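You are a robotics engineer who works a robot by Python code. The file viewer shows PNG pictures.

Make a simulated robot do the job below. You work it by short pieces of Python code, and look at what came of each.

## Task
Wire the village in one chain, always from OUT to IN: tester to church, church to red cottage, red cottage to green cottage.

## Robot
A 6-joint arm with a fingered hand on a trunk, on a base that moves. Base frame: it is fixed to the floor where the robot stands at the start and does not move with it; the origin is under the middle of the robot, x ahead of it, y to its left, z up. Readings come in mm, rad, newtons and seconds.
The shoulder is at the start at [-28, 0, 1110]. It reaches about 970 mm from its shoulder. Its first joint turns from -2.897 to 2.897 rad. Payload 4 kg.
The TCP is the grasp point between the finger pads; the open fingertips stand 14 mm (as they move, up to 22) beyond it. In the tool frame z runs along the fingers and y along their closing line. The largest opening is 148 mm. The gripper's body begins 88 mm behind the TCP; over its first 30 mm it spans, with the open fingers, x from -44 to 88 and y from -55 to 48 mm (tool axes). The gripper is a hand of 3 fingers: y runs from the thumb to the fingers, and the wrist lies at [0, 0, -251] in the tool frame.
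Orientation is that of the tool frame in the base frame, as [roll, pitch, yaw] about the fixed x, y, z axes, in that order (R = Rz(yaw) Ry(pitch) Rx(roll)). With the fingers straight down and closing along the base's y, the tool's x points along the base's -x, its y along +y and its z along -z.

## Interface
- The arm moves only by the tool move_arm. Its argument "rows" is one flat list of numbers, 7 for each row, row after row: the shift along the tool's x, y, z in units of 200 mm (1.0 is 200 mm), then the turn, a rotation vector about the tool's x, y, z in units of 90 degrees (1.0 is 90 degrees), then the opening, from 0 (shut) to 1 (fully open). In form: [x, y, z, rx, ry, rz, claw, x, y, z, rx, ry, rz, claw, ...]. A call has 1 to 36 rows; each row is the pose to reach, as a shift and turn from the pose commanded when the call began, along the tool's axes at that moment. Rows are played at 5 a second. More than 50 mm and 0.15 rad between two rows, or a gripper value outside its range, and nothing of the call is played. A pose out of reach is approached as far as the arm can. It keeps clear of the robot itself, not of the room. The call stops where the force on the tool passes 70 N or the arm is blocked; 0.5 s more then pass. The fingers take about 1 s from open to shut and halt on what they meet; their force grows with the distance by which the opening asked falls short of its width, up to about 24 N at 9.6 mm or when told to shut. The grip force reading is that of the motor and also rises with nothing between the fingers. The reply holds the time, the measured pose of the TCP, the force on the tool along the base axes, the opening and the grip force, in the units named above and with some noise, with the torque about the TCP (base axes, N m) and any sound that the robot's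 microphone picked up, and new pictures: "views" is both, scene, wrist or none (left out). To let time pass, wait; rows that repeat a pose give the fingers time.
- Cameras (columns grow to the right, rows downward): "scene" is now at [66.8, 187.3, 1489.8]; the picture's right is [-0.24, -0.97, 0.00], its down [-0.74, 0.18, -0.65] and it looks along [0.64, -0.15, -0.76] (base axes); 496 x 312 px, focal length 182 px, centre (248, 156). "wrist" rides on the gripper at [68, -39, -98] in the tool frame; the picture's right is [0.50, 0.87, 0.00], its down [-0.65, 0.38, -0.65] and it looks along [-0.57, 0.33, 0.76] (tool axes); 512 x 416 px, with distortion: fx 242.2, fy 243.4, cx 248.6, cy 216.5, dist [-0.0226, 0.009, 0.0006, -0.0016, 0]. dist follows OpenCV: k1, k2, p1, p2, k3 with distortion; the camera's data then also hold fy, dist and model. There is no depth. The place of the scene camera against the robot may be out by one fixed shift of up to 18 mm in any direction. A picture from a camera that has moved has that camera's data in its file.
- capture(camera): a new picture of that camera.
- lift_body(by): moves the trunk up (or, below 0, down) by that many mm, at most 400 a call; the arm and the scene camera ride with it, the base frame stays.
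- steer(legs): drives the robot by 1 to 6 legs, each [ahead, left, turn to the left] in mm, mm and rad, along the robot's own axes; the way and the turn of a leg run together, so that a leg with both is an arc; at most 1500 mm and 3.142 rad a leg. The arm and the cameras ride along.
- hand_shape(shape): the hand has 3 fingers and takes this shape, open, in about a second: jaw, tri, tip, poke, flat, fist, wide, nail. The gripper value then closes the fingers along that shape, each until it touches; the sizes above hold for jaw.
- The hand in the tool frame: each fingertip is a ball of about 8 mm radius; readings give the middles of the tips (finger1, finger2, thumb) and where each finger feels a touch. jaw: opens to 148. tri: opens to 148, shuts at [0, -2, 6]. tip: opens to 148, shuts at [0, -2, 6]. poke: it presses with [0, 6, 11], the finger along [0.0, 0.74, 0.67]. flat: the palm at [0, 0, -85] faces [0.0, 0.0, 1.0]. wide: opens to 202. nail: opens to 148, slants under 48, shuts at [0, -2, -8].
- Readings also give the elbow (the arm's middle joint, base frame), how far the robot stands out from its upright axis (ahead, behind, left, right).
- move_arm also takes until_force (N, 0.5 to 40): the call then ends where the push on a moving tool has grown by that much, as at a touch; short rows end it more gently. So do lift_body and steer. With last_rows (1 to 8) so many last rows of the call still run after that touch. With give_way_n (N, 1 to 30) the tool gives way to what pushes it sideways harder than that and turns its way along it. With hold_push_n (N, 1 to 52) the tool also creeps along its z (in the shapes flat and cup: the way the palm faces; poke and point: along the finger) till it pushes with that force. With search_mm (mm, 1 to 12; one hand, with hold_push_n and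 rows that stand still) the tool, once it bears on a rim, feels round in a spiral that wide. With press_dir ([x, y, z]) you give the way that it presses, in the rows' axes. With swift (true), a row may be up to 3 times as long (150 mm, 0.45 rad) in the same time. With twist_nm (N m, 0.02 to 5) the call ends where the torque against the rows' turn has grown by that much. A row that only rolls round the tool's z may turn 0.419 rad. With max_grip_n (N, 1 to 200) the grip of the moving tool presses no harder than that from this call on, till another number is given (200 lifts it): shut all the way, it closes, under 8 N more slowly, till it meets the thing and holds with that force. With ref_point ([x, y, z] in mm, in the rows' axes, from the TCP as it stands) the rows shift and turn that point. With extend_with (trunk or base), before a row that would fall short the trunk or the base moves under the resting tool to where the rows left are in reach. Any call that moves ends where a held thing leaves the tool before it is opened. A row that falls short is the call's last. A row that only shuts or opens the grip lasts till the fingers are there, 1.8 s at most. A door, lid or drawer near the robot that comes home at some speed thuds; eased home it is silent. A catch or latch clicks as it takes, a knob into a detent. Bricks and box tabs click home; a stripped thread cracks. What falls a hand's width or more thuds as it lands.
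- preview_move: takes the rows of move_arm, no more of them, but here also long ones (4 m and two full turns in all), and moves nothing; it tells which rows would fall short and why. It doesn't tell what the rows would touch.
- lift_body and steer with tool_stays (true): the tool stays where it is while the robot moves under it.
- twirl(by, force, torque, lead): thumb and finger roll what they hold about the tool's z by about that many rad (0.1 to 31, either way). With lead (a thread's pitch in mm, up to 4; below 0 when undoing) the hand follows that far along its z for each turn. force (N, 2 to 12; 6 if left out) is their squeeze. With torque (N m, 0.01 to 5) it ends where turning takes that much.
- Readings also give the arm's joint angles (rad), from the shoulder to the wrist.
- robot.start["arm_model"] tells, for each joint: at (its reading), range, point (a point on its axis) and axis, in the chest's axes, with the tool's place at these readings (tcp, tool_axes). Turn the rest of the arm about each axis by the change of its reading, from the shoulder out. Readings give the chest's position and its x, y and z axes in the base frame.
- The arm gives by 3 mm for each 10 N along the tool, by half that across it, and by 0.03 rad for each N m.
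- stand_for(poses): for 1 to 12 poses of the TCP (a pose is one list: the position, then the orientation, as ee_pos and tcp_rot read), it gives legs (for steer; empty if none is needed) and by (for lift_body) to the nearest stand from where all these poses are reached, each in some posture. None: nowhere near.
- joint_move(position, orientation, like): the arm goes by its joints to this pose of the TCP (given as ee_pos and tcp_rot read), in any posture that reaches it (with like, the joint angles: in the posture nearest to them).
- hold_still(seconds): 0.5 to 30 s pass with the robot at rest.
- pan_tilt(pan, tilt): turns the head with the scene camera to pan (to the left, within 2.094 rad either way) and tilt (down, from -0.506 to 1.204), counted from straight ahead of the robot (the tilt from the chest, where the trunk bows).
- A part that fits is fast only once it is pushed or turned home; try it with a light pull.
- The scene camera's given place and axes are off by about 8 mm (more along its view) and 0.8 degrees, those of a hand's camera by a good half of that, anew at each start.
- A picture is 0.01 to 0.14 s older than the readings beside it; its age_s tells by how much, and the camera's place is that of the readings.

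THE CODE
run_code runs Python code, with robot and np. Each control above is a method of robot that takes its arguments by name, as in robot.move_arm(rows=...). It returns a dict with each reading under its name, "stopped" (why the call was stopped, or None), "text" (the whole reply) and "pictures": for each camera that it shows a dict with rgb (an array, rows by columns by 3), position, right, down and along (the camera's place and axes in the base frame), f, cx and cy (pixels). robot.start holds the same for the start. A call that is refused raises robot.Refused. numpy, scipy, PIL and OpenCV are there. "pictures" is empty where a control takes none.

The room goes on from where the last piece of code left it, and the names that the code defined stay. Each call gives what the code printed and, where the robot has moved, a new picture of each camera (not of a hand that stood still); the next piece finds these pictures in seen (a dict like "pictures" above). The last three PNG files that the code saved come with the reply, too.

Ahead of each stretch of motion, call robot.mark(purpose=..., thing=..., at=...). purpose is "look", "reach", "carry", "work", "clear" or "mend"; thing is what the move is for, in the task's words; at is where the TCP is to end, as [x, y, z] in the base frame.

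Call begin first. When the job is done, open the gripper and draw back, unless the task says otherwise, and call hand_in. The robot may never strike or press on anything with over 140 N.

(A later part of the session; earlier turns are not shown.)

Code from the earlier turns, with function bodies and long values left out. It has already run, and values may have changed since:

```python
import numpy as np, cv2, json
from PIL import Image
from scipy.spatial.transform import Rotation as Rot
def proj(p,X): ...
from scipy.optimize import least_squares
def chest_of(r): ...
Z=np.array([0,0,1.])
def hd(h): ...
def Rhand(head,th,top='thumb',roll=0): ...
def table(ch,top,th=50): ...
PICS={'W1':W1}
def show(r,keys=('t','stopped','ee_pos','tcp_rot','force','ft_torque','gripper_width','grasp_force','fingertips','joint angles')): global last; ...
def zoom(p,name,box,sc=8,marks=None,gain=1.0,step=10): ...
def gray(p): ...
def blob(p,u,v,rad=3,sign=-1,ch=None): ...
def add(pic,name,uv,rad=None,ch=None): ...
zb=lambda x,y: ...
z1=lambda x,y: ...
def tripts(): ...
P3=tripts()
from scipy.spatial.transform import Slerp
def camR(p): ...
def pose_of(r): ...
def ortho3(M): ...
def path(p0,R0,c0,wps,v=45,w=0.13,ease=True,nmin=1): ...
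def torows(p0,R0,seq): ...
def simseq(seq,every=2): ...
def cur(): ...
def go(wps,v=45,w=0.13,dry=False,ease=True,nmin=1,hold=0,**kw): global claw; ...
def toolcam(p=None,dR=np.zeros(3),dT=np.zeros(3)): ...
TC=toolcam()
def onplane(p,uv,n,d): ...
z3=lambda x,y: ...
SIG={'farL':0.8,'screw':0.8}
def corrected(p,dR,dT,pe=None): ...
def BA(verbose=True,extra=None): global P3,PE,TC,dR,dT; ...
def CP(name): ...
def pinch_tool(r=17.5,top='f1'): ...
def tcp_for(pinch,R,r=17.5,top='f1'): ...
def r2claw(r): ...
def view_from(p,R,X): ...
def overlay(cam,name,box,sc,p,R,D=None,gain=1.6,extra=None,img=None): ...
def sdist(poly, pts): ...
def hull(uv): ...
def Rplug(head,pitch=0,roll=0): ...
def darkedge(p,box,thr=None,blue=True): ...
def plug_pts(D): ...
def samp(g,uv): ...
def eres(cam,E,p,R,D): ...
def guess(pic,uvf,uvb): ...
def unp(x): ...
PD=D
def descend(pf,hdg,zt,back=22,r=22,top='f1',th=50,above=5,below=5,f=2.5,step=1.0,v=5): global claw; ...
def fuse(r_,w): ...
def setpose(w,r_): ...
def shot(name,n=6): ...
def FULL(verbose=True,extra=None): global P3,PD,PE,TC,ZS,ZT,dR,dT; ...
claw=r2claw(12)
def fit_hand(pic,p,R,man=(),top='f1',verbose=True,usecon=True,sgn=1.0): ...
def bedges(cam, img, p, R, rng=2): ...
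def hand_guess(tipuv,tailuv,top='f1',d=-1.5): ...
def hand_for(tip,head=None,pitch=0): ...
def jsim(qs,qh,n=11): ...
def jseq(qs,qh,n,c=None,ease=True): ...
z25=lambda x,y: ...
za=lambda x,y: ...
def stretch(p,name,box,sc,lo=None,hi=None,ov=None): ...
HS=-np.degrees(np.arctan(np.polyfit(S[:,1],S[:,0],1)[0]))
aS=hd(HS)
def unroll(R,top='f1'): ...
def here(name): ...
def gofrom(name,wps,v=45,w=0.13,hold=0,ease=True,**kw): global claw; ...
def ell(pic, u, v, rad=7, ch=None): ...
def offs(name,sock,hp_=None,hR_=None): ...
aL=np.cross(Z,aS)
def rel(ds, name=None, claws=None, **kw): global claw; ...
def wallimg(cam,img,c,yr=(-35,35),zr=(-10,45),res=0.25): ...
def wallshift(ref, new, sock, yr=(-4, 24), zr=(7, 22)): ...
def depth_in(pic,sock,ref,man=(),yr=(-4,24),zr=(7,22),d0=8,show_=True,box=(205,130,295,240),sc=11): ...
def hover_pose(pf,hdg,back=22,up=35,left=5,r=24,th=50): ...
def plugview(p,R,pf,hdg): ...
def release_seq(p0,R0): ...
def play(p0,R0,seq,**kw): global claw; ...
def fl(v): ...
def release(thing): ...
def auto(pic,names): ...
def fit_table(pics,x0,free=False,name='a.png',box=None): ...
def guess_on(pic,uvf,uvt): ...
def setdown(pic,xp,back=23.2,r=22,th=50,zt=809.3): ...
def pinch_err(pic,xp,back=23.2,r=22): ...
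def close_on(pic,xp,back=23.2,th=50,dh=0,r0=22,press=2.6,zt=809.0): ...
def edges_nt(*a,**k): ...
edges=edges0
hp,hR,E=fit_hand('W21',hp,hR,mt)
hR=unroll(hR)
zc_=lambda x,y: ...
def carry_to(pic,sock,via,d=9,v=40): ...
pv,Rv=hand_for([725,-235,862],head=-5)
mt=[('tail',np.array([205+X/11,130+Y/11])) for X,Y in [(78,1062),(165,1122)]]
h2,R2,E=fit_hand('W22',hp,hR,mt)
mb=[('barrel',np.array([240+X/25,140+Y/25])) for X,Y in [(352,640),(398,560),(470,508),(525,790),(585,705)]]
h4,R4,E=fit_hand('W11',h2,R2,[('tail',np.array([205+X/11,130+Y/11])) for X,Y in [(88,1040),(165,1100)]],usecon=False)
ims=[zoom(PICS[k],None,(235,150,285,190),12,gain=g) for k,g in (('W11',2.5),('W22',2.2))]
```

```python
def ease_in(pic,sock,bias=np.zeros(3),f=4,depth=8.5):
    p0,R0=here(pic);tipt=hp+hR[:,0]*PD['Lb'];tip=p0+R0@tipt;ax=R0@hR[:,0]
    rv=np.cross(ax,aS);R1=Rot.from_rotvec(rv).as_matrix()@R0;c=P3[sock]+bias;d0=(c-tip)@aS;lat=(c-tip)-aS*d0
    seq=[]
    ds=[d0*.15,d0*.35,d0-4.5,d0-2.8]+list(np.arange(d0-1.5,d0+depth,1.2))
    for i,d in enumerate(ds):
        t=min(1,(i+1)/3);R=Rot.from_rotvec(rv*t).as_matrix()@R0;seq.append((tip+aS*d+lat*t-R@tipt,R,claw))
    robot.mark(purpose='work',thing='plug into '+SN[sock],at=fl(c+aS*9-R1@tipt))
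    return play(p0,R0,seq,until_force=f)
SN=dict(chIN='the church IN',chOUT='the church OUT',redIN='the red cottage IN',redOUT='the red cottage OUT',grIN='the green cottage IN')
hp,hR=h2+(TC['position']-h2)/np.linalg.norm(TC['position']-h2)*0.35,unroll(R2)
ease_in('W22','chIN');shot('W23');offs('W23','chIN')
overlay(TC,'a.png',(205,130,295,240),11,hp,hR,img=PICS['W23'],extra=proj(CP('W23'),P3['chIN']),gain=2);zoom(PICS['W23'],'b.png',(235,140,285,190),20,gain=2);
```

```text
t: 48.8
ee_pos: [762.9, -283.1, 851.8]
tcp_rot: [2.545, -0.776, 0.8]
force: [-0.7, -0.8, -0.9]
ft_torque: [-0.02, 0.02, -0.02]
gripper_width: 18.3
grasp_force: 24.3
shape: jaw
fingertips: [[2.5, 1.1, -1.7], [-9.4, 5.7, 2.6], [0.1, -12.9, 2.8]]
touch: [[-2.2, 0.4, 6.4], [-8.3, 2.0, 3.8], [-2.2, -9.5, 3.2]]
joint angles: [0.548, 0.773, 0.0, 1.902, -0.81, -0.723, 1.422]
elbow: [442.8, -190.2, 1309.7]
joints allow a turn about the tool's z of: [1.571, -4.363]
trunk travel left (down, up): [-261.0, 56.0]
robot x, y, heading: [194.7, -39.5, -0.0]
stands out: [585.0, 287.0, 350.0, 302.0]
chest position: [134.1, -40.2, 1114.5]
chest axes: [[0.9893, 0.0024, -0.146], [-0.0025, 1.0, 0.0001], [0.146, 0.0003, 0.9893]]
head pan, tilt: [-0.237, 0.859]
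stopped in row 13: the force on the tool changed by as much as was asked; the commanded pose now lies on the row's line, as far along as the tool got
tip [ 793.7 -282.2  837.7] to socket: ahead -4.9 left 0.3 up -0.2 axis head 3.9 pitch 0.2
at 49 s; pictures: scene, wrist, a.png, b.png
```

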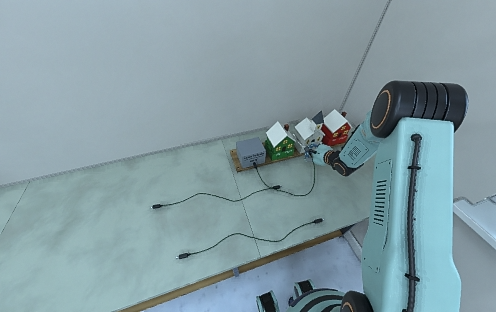

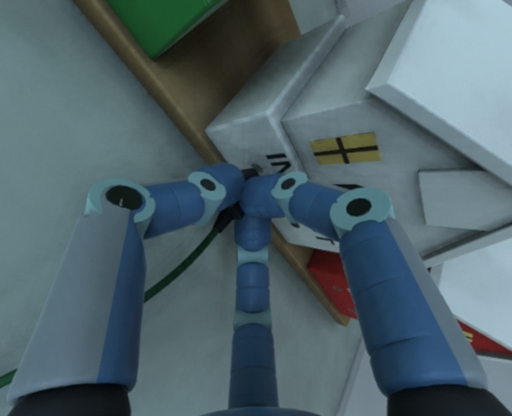

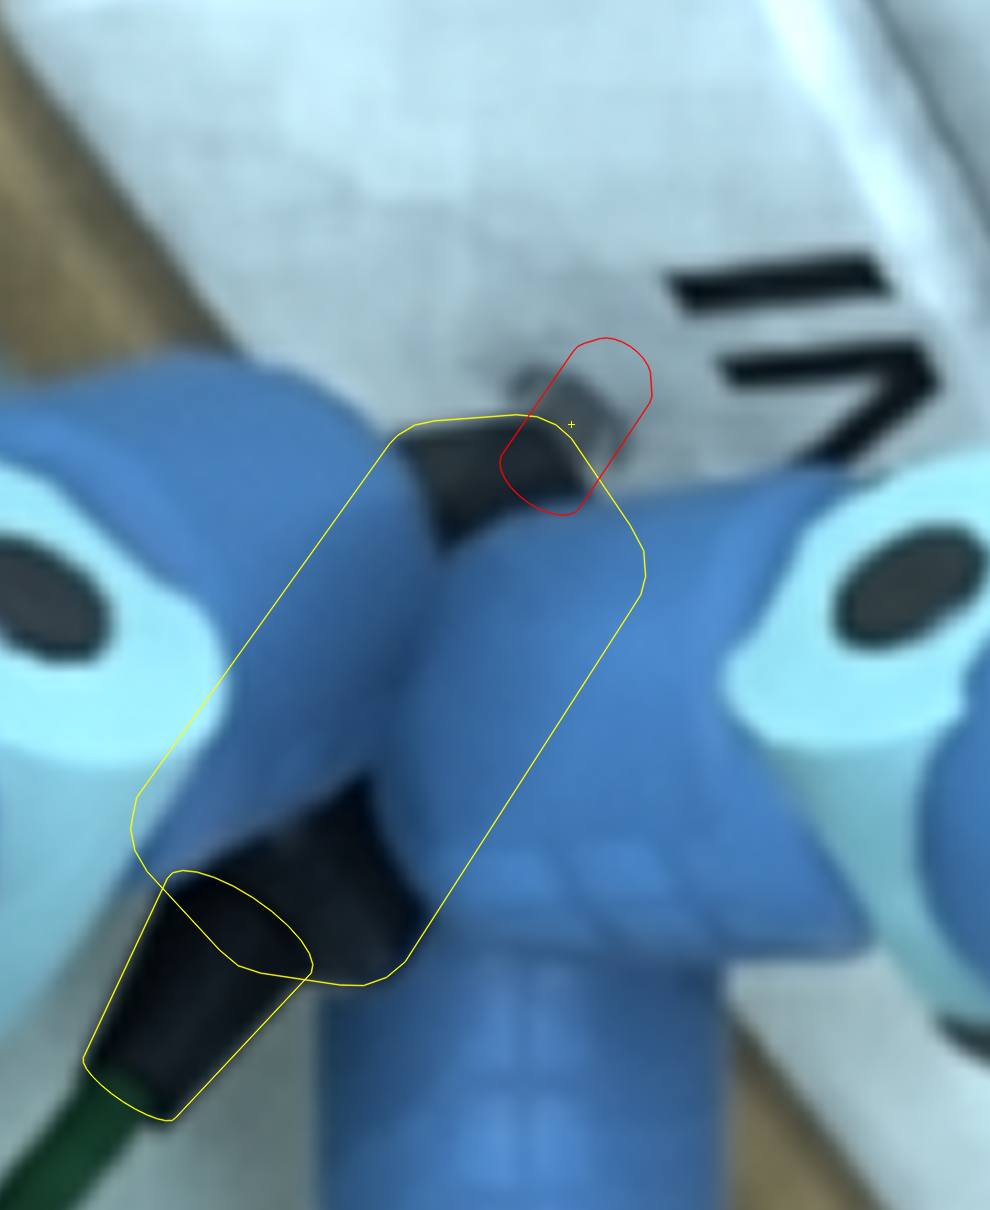

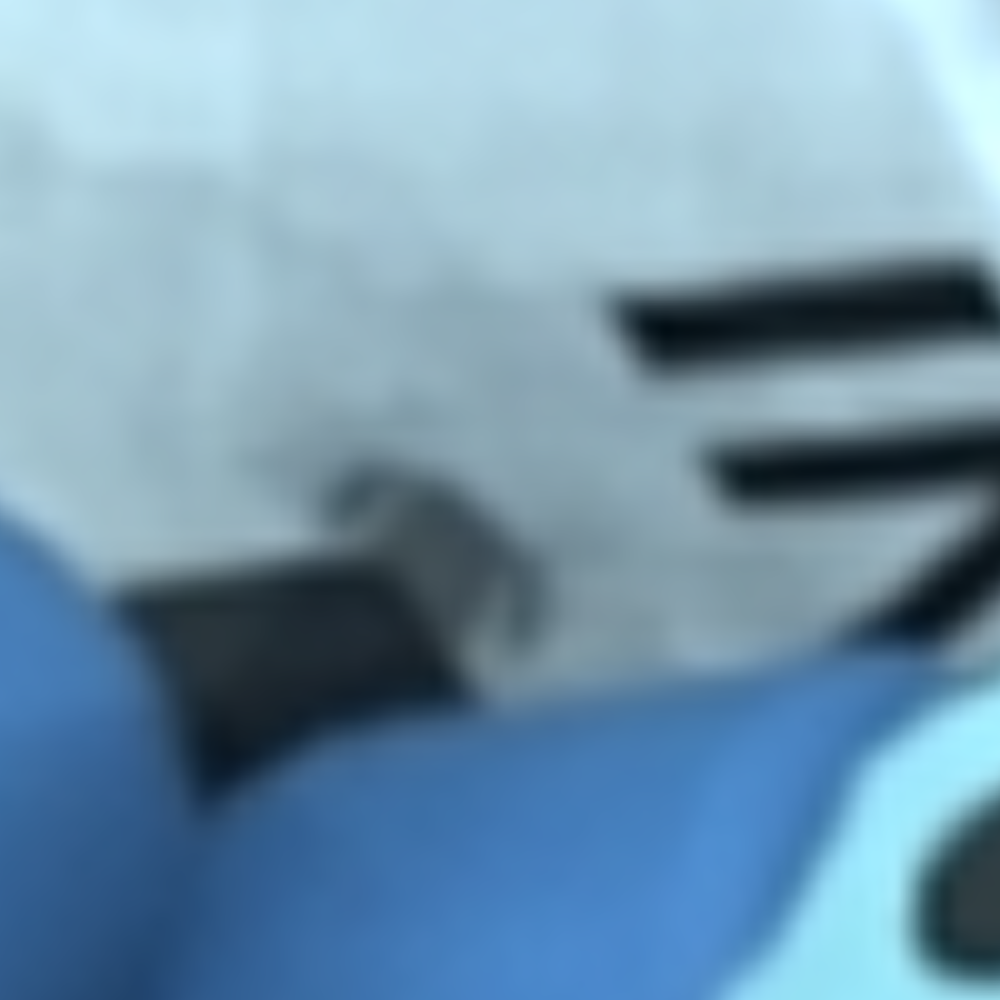

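```python
rel([aS*d-Z*0.6*min(1,d/4) for d in list(np.arange(2,12.1,2))+[13.5,15,15,15]],until_force=20)
shot('W24');offs('W24','chIN');y=depth_in('W24','chIN','W22',yr=(0,16),zr=(7,21),d0=9)
```

```text
t: 51.3
ee_pos: [776.8, -278.3, 853.5]
tcp_rot: [2.547, -0.776, 0.802]
force: [-2.8, 4.0, 3.6]
mean force: [-2.69, 3.91, 2.72]
ft_torque: [0.06, 0.12, 0.05]
gripper_width: 4.3
grasp_force: 8.3
shape: jaw
fingertips: [[-10.8, -6.7, -11.9], [1.4, 3.6, -2.6], [0.2, -8.8, 2.0]]
touch: [-, -, [-3.0, -4.1, 5.4]]
joint angles: [0.529, 0.784, 0.0, 1.862, -0.819, -0.696, 1.45]
elbow: [448.0, -187.2, 1307.6]
joints allow a turn about the tool's z of: [1.571, -4.363]
trunk travel left (down, up): [-261.0, 56.0]
robot x, y, heading: [194.7, -39.5, -0.0]
stands out: [599.0, 287.0, 351.0, 300.0]
chest position: [134.3, -39.7, 1114.0]
chest axes: [[0.9893, 0.0025, -0.1456], [-0.0026, 1.0, -0.0005], [0.1456, 0.0009, 0.9893]]
head pan, tilt: [-0.237, 0.859]
tip [ 807.5 -278.3  838.4] to socket: ahead -18.9 left -2.7 up -0.9 axis head 4.2 pitch 0.2
shift [-0.2   0.03] 0.39 depth 4.32 of 8.86 angles [ 8.  11.1  7.4] off [-0.02 -0.06] sd [0.12 1.12 1.39 5.02 0.18 0.2 ] 55 18.1
at 51 s; pictures: scene, wrist, a.png
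```

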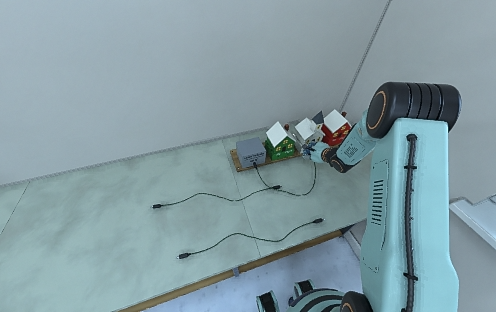

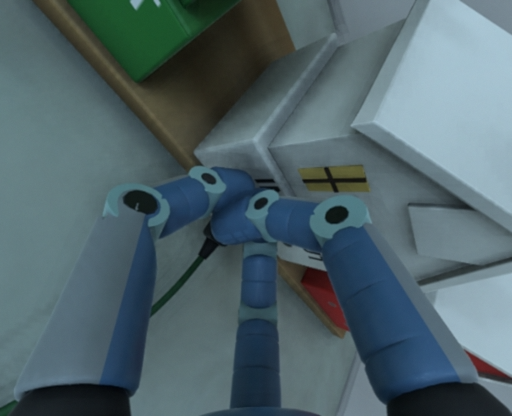

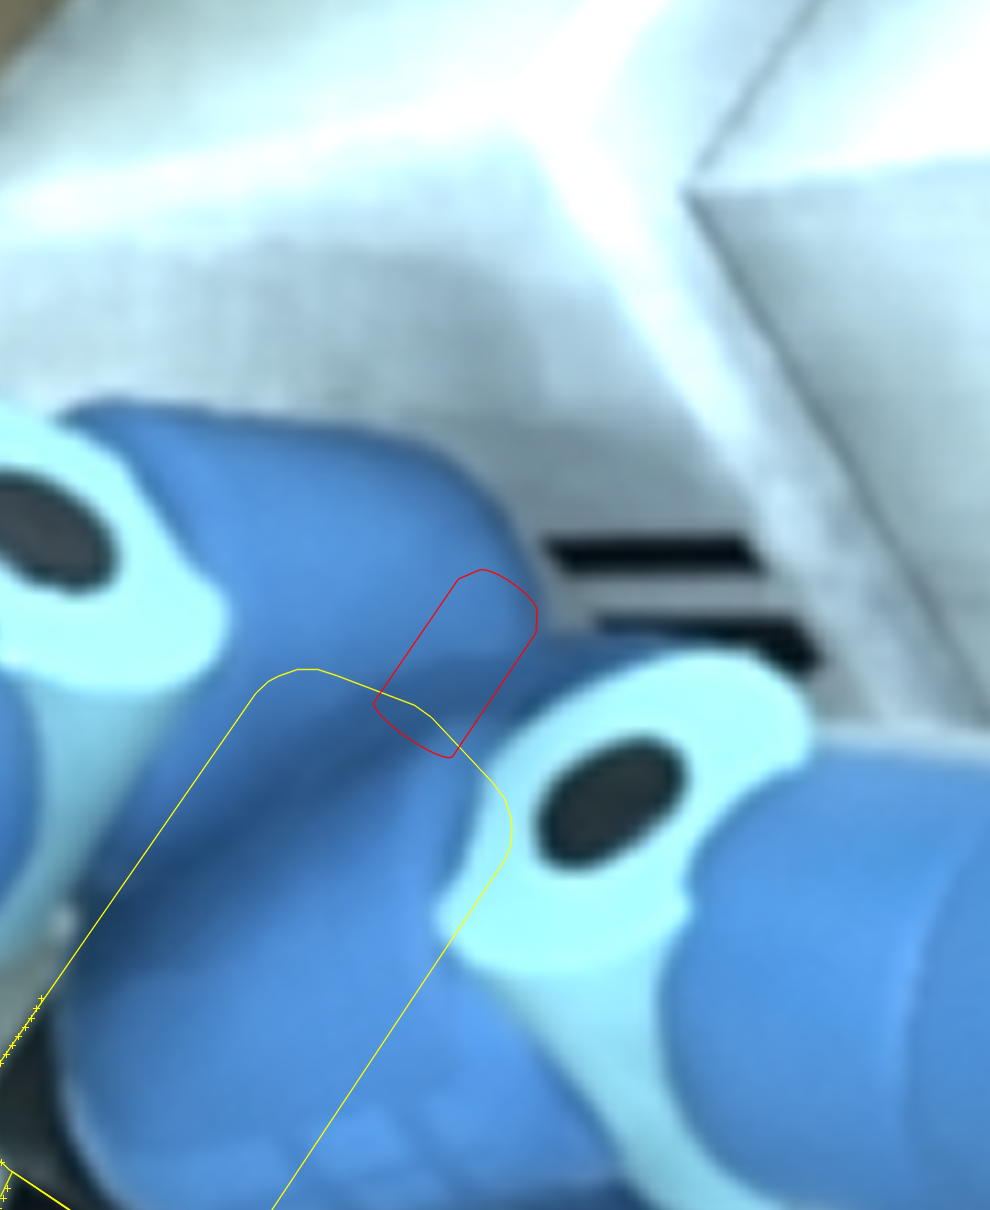

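```python
zoom(PICS['W24'],'b.png',(180,205,250,285),13,gain=3.2)
def fit_sock(pic,sock,man=(),d0=6,parts=('body','tail'),name='a.png',box=None,sh=(0,0),sa=4):
    c=P3[sock]+aL*sh[0]+Z*sh[1];cam=CP(pic);w=PICS[pic]
    def pose(y): R=Rplug(HS+y[1],y[2],y[3]);return c+aL*y[4]+Z*y[5]-R[:,0]*(PD['Lb']-y[0]),R
    y=np.array([d0,0,0,0,0,0.])
    for it in range(5):
        E=(edges(cam,w,*pose(y),PD,parts=parts,rng=3 if it<3 else 1.5,minc=8) if it or not man else [])+list(man)
        o=least_squares(lambda y:np.r_[eres(cam,E,*pose(y),PD)/.4,y[1:3]/sa,y[3]/10,y[4:]/.4],y,loss='soft_l1',f_scale=1.5);y=o.x
    sd=np.sqrt(np.diag(np.linalg.inv(o.jac.T@o.jac)))
    print('depth %.2f'%y[0],'yaw,pitch,roll',y[1:4].round(1),'off',y[4:].round(2),'sd',sd.round(2),len(E),round(o.cost,1))
    cc=proj(cam,pose(y)[0]-aS*18)[0].astype(int)
    if name: overlay(cam,name,box or (cc[0]-45,cc[1]-50,cc[0]+45,cc[1]+50),10,*pose(y),extra=[uv for _,uv in E],gain=2.2)
    return y,pose(y)
p,R=here('W24');print('tips',(p+np.array(last['fingertips'])@R.T).round(1).tolist(),p+R@np.array(last['touch'][2]))
y,_=fit_sock('W24','chIN',d0=6,parts=('tail',))
```

```text
tips [[759.8, -279.0, 849.9], [776.7, -281.3, 857.1], [775.8, -271.2, 848.5]] [ 778.451 -276.752  846.17 ]
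depth 5.54 yaw,pitch,roll [ 0.4  0.1 -0.7] off [-0.02  0.01] sd [0.31 2.12 2.99 9.06 0.36 0.38] 32 1.2
at 51 s; pictures: b.png, a.png
```

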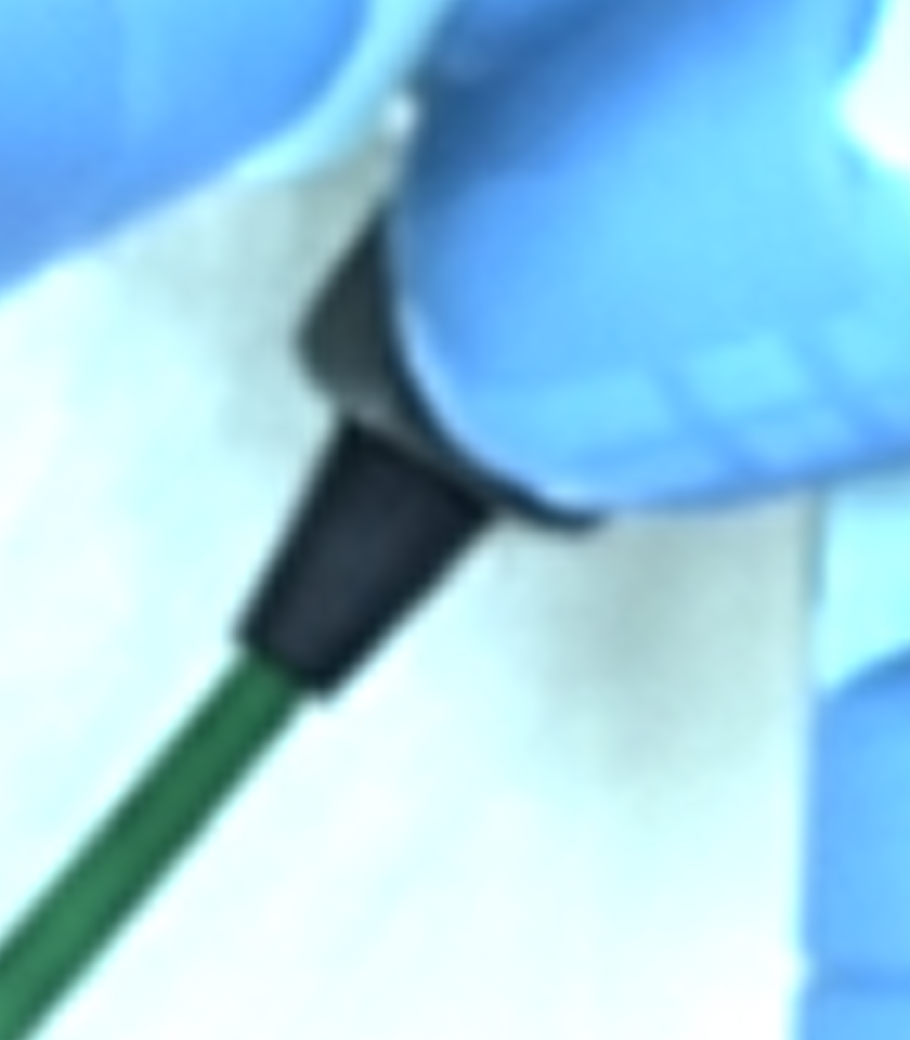

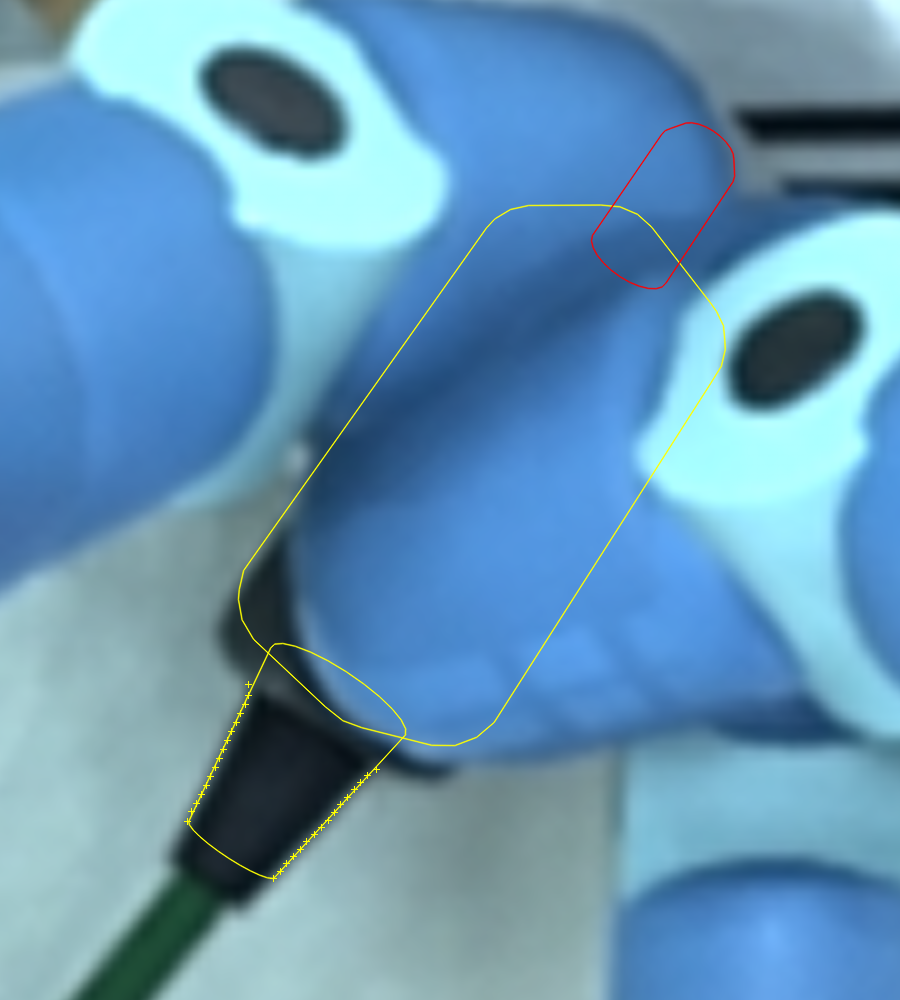

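```python
zb=lambda x,y:np.array([180+x/13,205+y/13])
m=[('tail',zb(*q)) for q in [(230,640),(325,705),(285,535),(335,425),(415,612),(495,520)]]+[('body',zb(*q)) for q in [(375,215),(335,275),(297,335),(308,380),(540,528),(575,537),(600,525)]]
y,(pf_,Rf_)=fit_sock('W24','chIN',man=m,d0=6,parts=('tail',),sa=20);print(pf_,pf_-Rf_[:,0]*30)
```

```text
depth 3.76 yaw,pitch,roll [11.2 15.4  5.8] off [-0.2   0.12] sd [0.3  1.49 1.79 6.84 0.33 0.37] 46 8.8
[ 784.069 -283.669  836.235] [ 756.105 -291.06   828.274]
at 51 s; pictures: a.png
```

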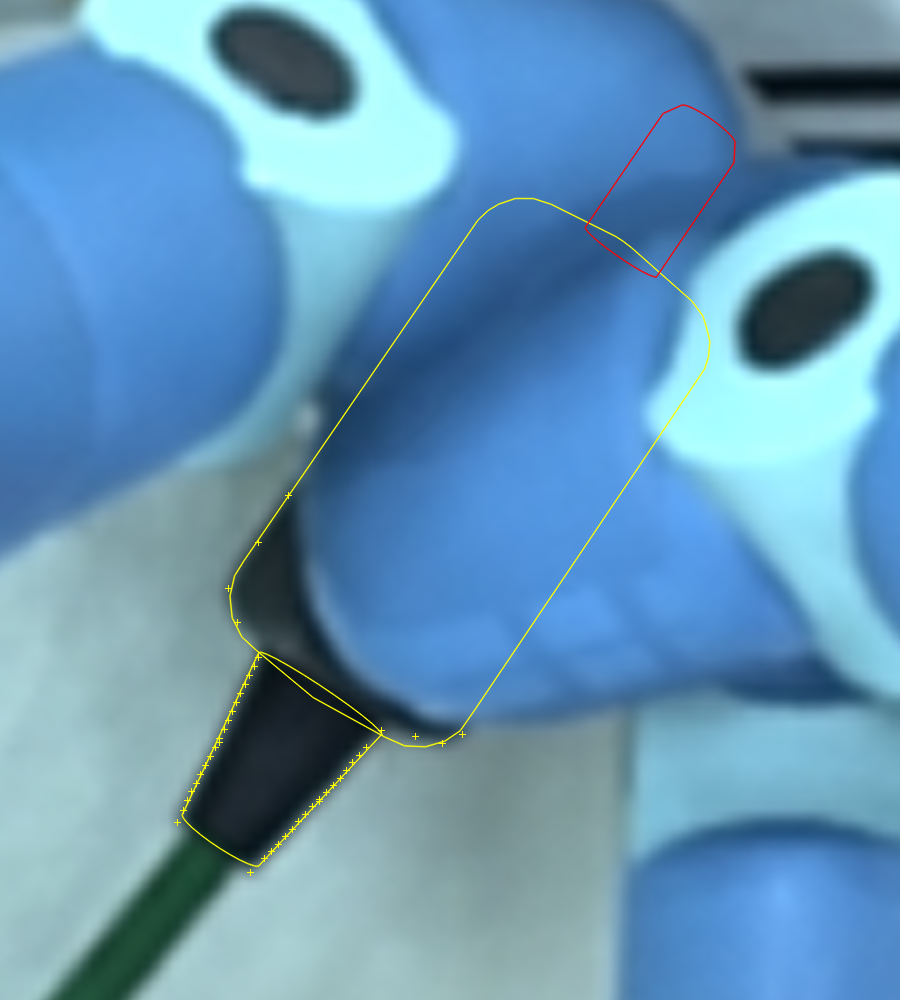

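```python
robot.mark(purpose='mend',thing='plug in the church IN, to grip it anew',at=[765,-287,842])
p0,R0=here('W24');R1=Rhand(6,64,'f1');sl=Slerp([0,1],Rot.from_matrix([R0,R1]));ph=tcp_for([757,-287,846],R1,22);print(ph)
seq=[(p0+Z*3+aL*1.5,R0,claw),(p0+Z*6+aL*1.5-aS*3,R0,claw),(p0+Z*7-aS*10,sl(.2).as_matrix(),r2claw(13)),(p0+Z*7-aS*18-aL*4,sl(.55).as_matrix(),r2claw(18)),(ph+Z*1,sl(.85).as_matrix(),r2claw(22)),(ph,R1,r2claw(22))]
play(p0,R0,seq);shot('W25');zoom(PICS['W25'],'b.png',(190,120,310,240),9,gain=1.8);
```

```text
[ 756.432 -287.06   858.517]
t: 52.4
ee_pos: [773.0, -280.8, 858.0]
tcp_rot: [2.541, -0.779, 0.8]
force: [-6.7, -1.9, 4.5]
ft_torque: [-0.01, -0.07, -0.02]
gripper_width: 10.1
grasp_force: 0.0
shape: jaw
fingertips: [[6.6, 3.6, 4.0], [-9.2, 6.6, 5.9], [0.4, -13.1, 4.7]]
touch: [[12.9, 3.2, 8.8], [-12.0, 2.8, 12.5], -]
joint angles: [0.534, 0.77, 0.0, 1.878, -0.813, -0.7, 1.445]
elbow: [442.9, -187.1, 1312.8]
joints allow a turn about the tool's z of: [1.571, -4.363]
trunk travel left (down, up): [-261.0, 56.0]
robot x, y, heading: [194.5, -39.5, -0.0]
stands out: [600.0, 288.0, 350.0, 301.0]
chest position: [133.8, -40.1, 1114.0]
chest axes: [[0.9894, 0.0021, -0.1453], [-0.0021, 1.0, -0.0002], [0.1453, 0.0005, 0.9894]]
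head pan, tilt: [-0.237, 0.859]
stopped in row 3: the held thing left the tool; the commanded pose is now the measured one
at 52 s; pictures: scene, wrist, b.png
```

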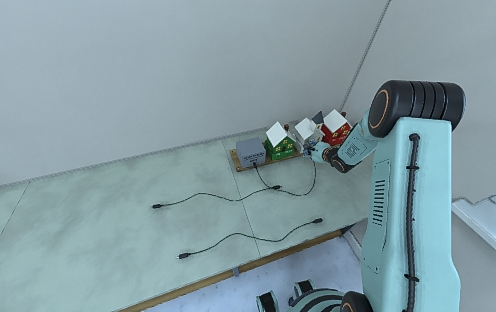

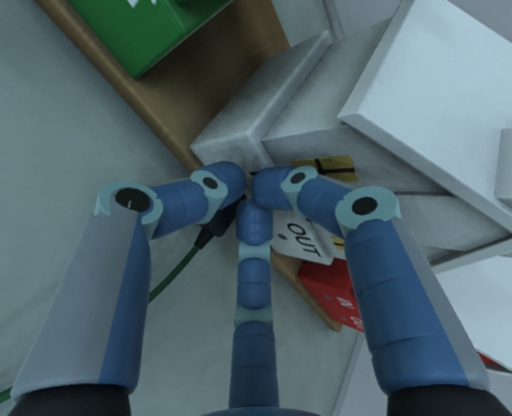

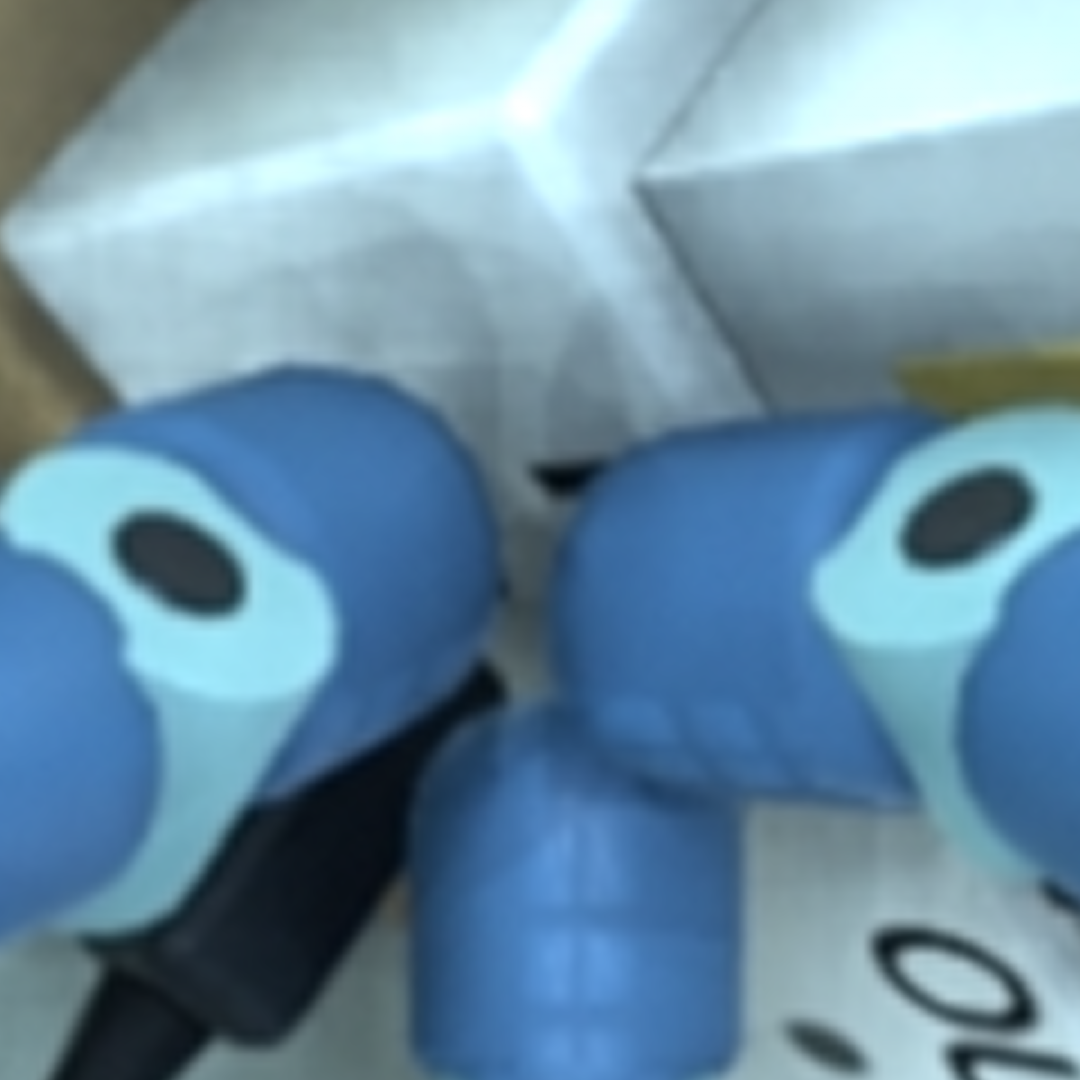

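```python
claw=r2claw(13)
p,R=here('W25');print('tips',(p+np.array(last['fingertips'])@R.T).round(1).tolist(),[None if t is None else (p+R@np.array(t)).round(1).tolist() for t in last['touch']])
m=[('tail',np.array([190+x/9,120+y/9])) for x,y in [(105,975),(55,1075),(205,1025),(160,1075)]]+[('body',np.array([190+x/9,120+y/9])) for x,y in [(240,1047),(285,1040),(340,960),(400,870),(90,950)]]
y,(pf_,Rf_)=fit_sock('W25','chIN',man=m,d0=4,sa=20);print(pf_,pf_-Rf_[:,0]*30)
```

```text
tips [[780.2, -280.7, 861.9], [774.9, -291.3, 850.9], [772.5, -269.5, 850.4]] [[787.1, -277.0, 863.3], [777.7, -289.3, 843.5], None]
depth 3.73 yaw,pitch,roll [ 5.7  9.7 10.8] off [-0.2 -0.1] sd [0.12 0.94 1.54 6.21 0.28 0.32] 79 17.5
[ 783.839 -283.24   836.504] [ 754.659 -288.046  831.461]
at 52 s; pictures: a.png
```

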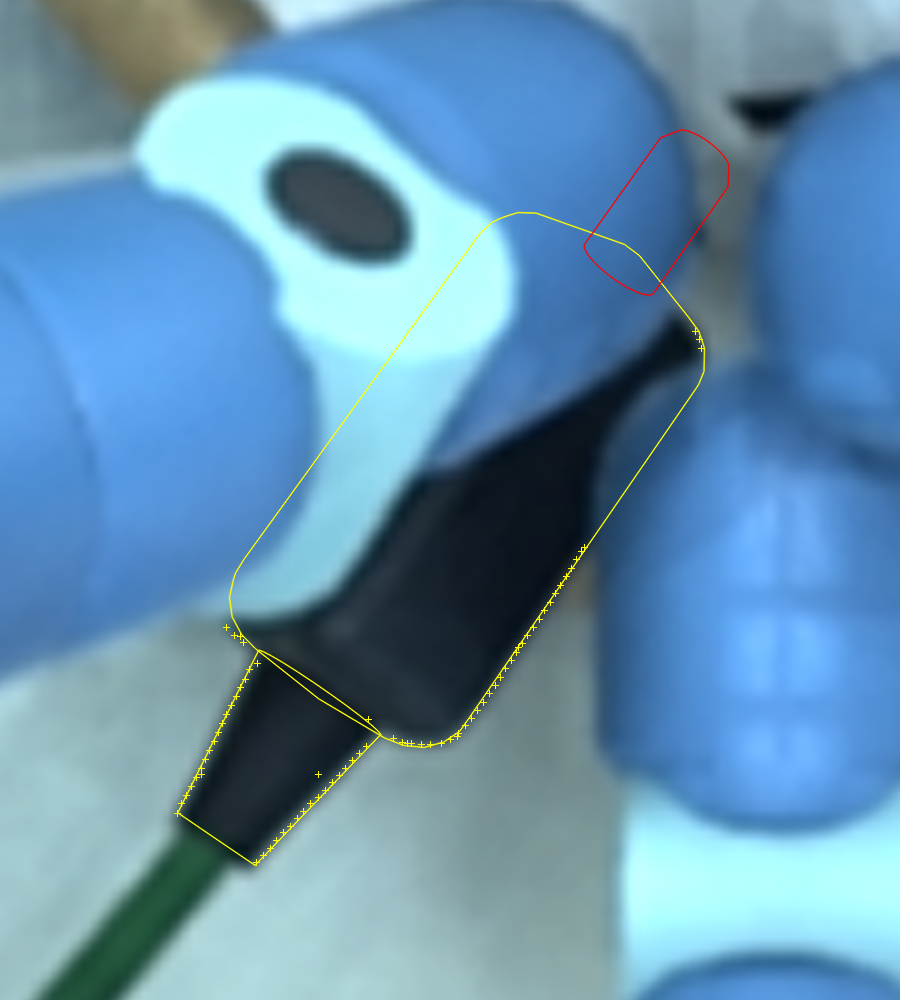

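```python
p0,R0=here('W25');R1=Rhand(7,64,'f1');sl=Slerp([0,1],Rot.from_matrix([R0,R1]));ph=tcp_for([758,-287,847],R1,22)
seq=[(p0+Z*3-aS*1.5,R0,r2claw(13)),(p0+Z*4.5-aS*7,sl(.15).as_matrix(),r2claw(14)),(p0+Z*4.5-aS*13-aL*2,sl(.45).as_matrix(),r2claw(18)),(ph+Z*1.5,sl(.8).as_matrix(),r2claw(22)),(ph,R1,r2claw(22))]
play(p0,R0,seq);shot('W26');y,(pf_,Rf_)=fit_sock('W26','chIN',d0=3.7,sa=20,man=[]);print(pf_,pf_-Rf_[:,0]*30)
```

```text
t: 53.9
ee_pos: [760.7, -285.7, 857.8]
tcp_rot: [2.35, -0.894, 1.04]
force: [0.3, -0.1, 0.4]
ft_torque: [0.0, -0.01, 0.03]
gripper_width: 26.9
grasp_force: 0.0
shape: jaw
fingertips: [[19.5, 11.6, 6.7], [-19.0, 11.1, 6.1], [-0.4, -21.9, 5.6]]
joint angles: [0.614, 0.848, 0.0, 1.892, -0.869, -0.977, 1.349]
elbow: [443.2, -214.8, 1288.6]
joints allow a turn about the tool's z of: [1.571, -4.363]
trunk travel left (down, up): [-261.0, 56.0]
robot x, y, heading: [194.7, -39.5, -0.0]
stands out: [594.0, 287.0, 350.0, 328.0]
chest position: [134.1, -40.7, 1114.2]
chest axes: [[0.9893, 0.0024, -0.1461], [-0.0024, 1.0, 0.0], [0.1461, 0.0003, 0.9893]]
head pan, tilt: [-0.237, 0.859]
depth 5.43 yaw,pitch,roll [ 4.   7.8 -3. ] off [-0.3  -1.15] sd [0.4  0.74 1.27 1.9  0.22 0.31] 91 13.4
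[ 785.461 -282.965  835.855] [ 756.   -286.89  831.78]
at 54 s; pictures: scene, wrist, a.png
```

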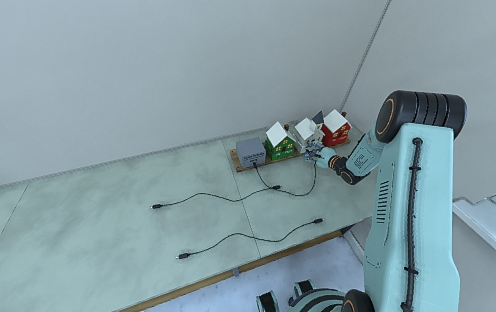

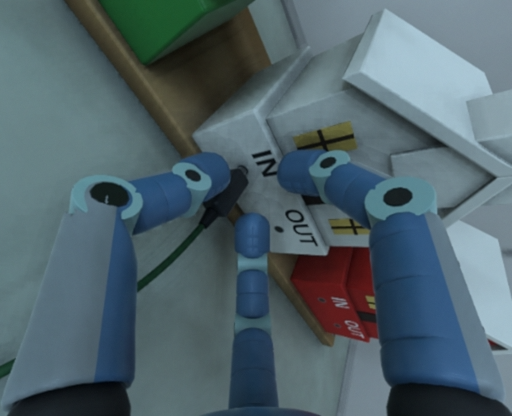

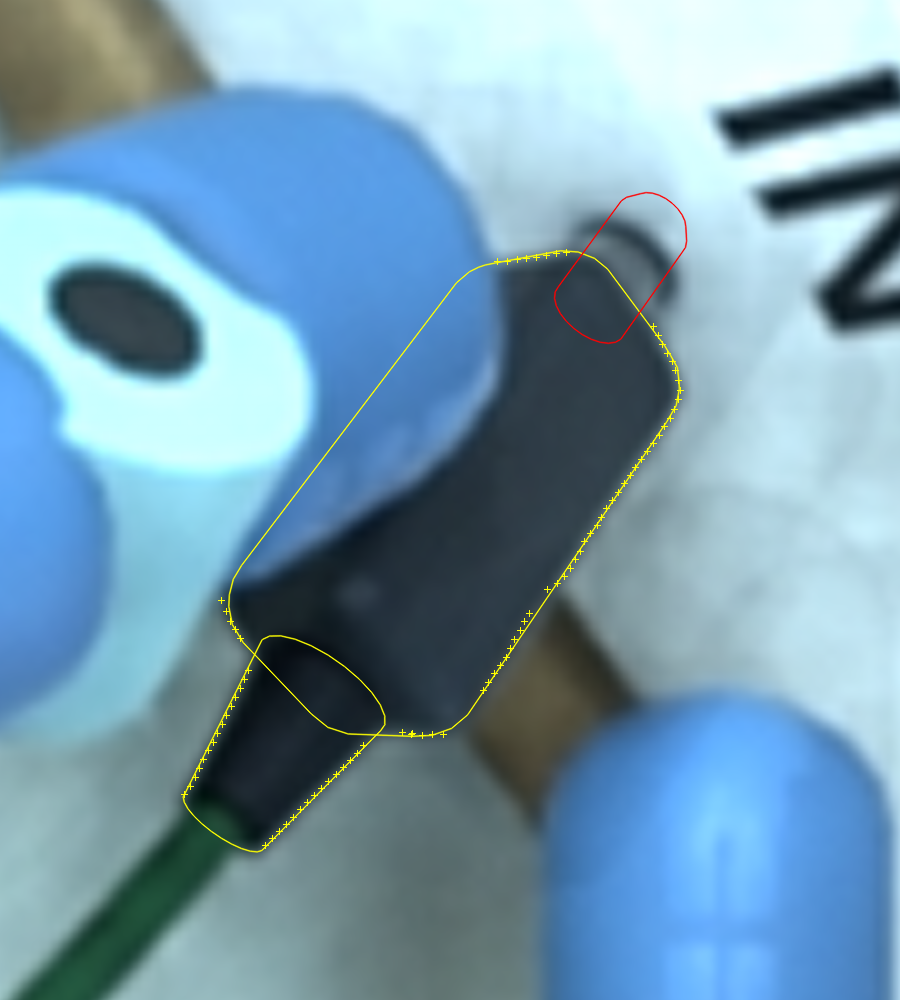

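```python
p0,R0=here('W26');pin=np.array([762.5,-285.7,831.3]);R1=R0
t22=tcp_for(pin,R1,22);t19=tcp_for(pin,R1,18.5)
seq=[(p0+(t22-p0)*.35+np.r_[(t22-p0)[:2]*.4,0],R1,r2claw(22)),(p0+(t22-p0)*.75+np.r_[(t22-p0)[:2]*.25,0],R1,r2claw(22)),(t22,R1,r2claw(22)),(tcp_for(pin,R1,20),R1,r2claw(20)),(t19,R1,r2claw(18)),(t19,R1,r2claw(15))]+[(t19,R1,r2claw(12))]*3
play(p0,R0,seq);shot('W27')
p,R=here('W27');print('tips',(p+np.array(last['fingertips'])@R.T).round(1).tolist(),[None if t is None else (p+R@np.array(t)).round(1).tolist() for t in last['touch']])
y,(pf_,Rf_)=fit_sock('W27','chIN',d0=4,sa=8,man=[]);print(pf_,pf_-Rf_[:,0]*30);zoom(PICS['W27'],'b.png',(205,140,295,250),10,gain=2.5);
```

```text
t: 56.4
ee_pos: [760.9, -285.9, 843.0]
tcp_rot: [2.348, -0.893, 1.04]
force: [1.6, 0.7, 3.0]
mean force: [0.63, 0.7, 1.39]
ft_torque: [0.01, -0.08, 0.02]
gripper_width: 19.1
grasp_force: 24.5
shape: jaw
fingertips: [[8.6, 4.4, 2.4], [-9.0, 6.7, 3.0], [-0.4, -14.2, 4.4]]
touch: [[2.9, 6.0, 8.9], [-8.3, 3.0, 1.8], [-1.5, -8.4, 3.3]]
joint angles: [0.611, 0.888, 0.0, 1.873, -0.855, -0.991, 1.332]
elbow: [449.7, -221.8, 1274.1]
joints allow a turn about the tool's z of: [1.571, -4.189]
trunk travel left (down, up): [-261.0, 56.0]
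robot x, y, heading: [194.7, -39.5, -0.0]
stands out: [585.0, 287.0, 350.0, 328.0]
chest position: [134.0, -40.5, 1114.3]
chest axes: [[0.9893, 0.0023, -0.146], [-0.0024, 1.0, -0.0001], [0.146, 0.0005, 0.9893]]
head pan, tilt: [-0.237, 0.859]
tips [[767.0, -284.7, 850.5], [762.7, -296.1, 837.5], [759.9, -273.8, 834.3]] [[771.5, -288.4, 843.9], [760.7, -292.7, 837.0], [760.5, -279.4, 836.5]]
depth 3.39 yaw,pitch,roll [ 3.5 -0.7 -1.9] off [ 0.17 -0.09] sd [0.67 1.11 1.39 1.89 0.24 0.35] 35 1.0
[ 783.374 -282.73   837.443] [ 753.61  -286.463  837.802]
at 56 s; pictures: scene, wrist, a.png, b.png
```

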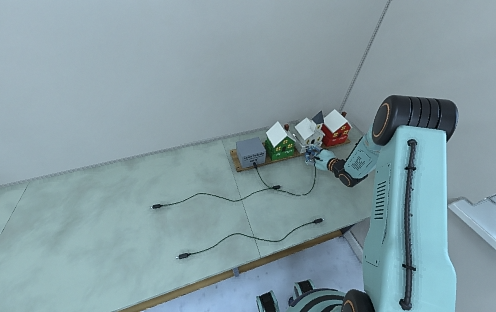

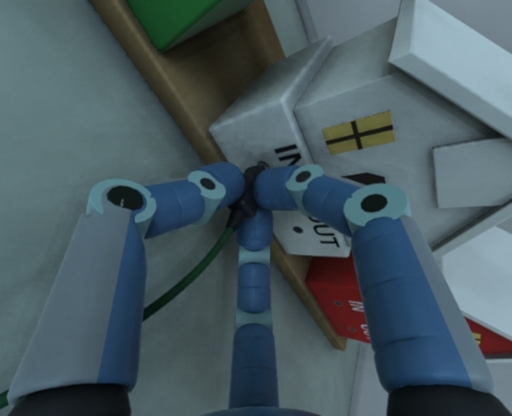

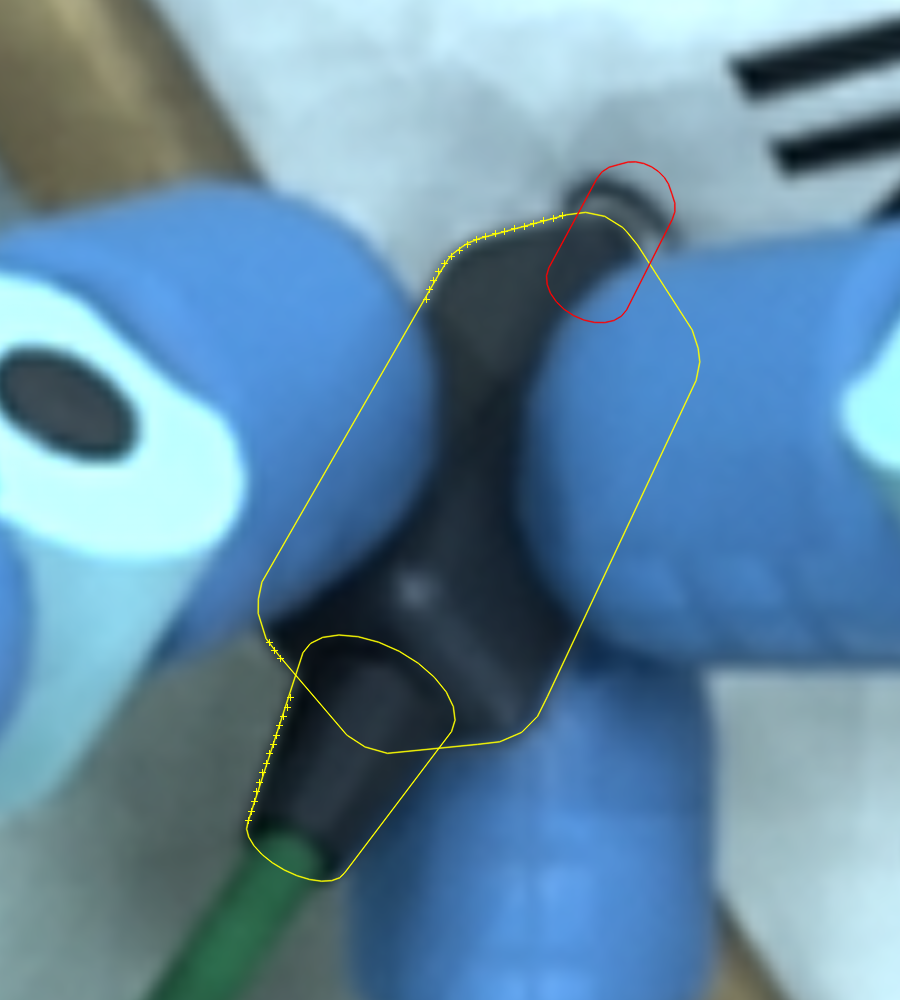

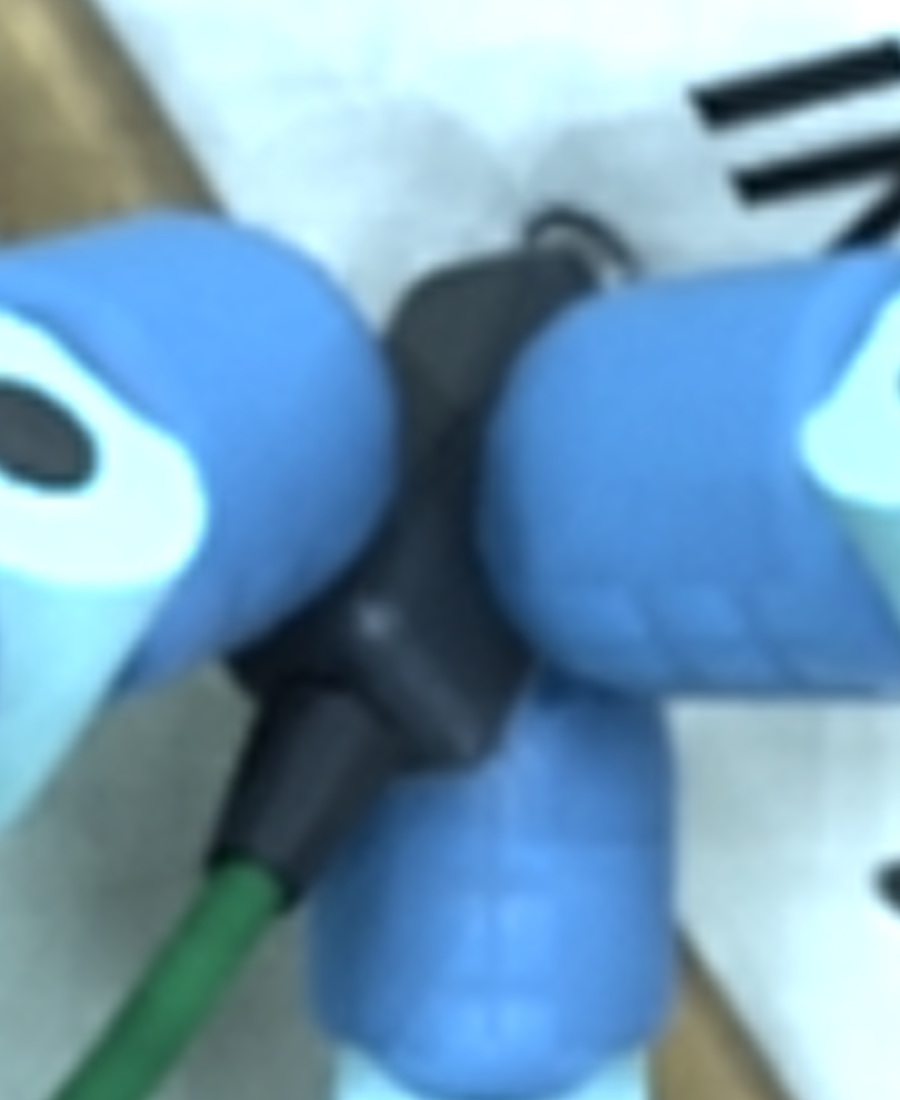

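```python
p0,R0=here('W27');c=P3['chIN'];M=Rot.from_euler('z',-3.2,degrees=True)
robot.mark(purpose='work',thing='plug into the church IN',at=fl(p0+aS*6))
seq=[]
for i,d in enumerate([0.5,2,4,6,8,10,12,13.5,15,16,16,16]):
    Mi=Rot.from_rotvec(M.as_rotvec()*min(1,(i+1)/2)).as_matrix();seq.append((c+Mi@(p0-c)+aS*d+Z*0.2,Mi@R0,claw))
play(p0,R0,seq,until_force=22);shot('W28')
y,_=fit_sock('W28','chIN',d0=9,sa=3,sh=wallshift('W26','W28','chIN',(2,16),(7,21))[0])
```

```text
t: 59.0
ee_pos: [770.4, -284.1, 845.5]
tcp_rot: [2.346, -0.894, 0.984]
force: [-15.1, 2.5, 8.9]
mean force: [-15.16, 2.25, 8.75]
ft_torque: [0.05, -0.05, 0.02]
gripper_width: 20.0
grasp_force: 23.9
shape: jaw
fingertips: [[5.9, 2.7, -1.0], [-9.3, 7.5, 3.6], [-0.4, -14.2, 4.4]]
touch: [[0.3, 2.5, 7.0], [-7.1, 3.3, 2.9], [-2.1, -9.4, 3.5]]
joint angles: [0.574, 0.881, 0.0, 1.876, -0.757, -0.965, 1.314]
elbow: [454.5, -212.2, 1278.8]
joints allow a turn about the tool's z of: [1.571, -4.189]
trunk travel left (down, up): [-261.0, 56.0]
robot x, y, heading: [194.7, -39.5, -0.0]
stands out: [592.0, 289.0, 351.0, 310.0]
chest position: [132.0, -40.3, 1114.0]
chest axes: [[0.9896, 0.0023, -0.1441], [-0.0024, 1.0, -0.0005], [0.1441, 0.0008, 0.9896]]
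head pan, tilt: [-0.237, 0.859]
heard: snap
depth 9.60 yaw,pitch,roll [ 1.2  1.5 -2.6] off [-0.13 -0.33] sd [0.48 1.11 1.92 2.79 0.26 0.41] 44 4.0
at 59 s; pictures: scene, wrist, a.png
```

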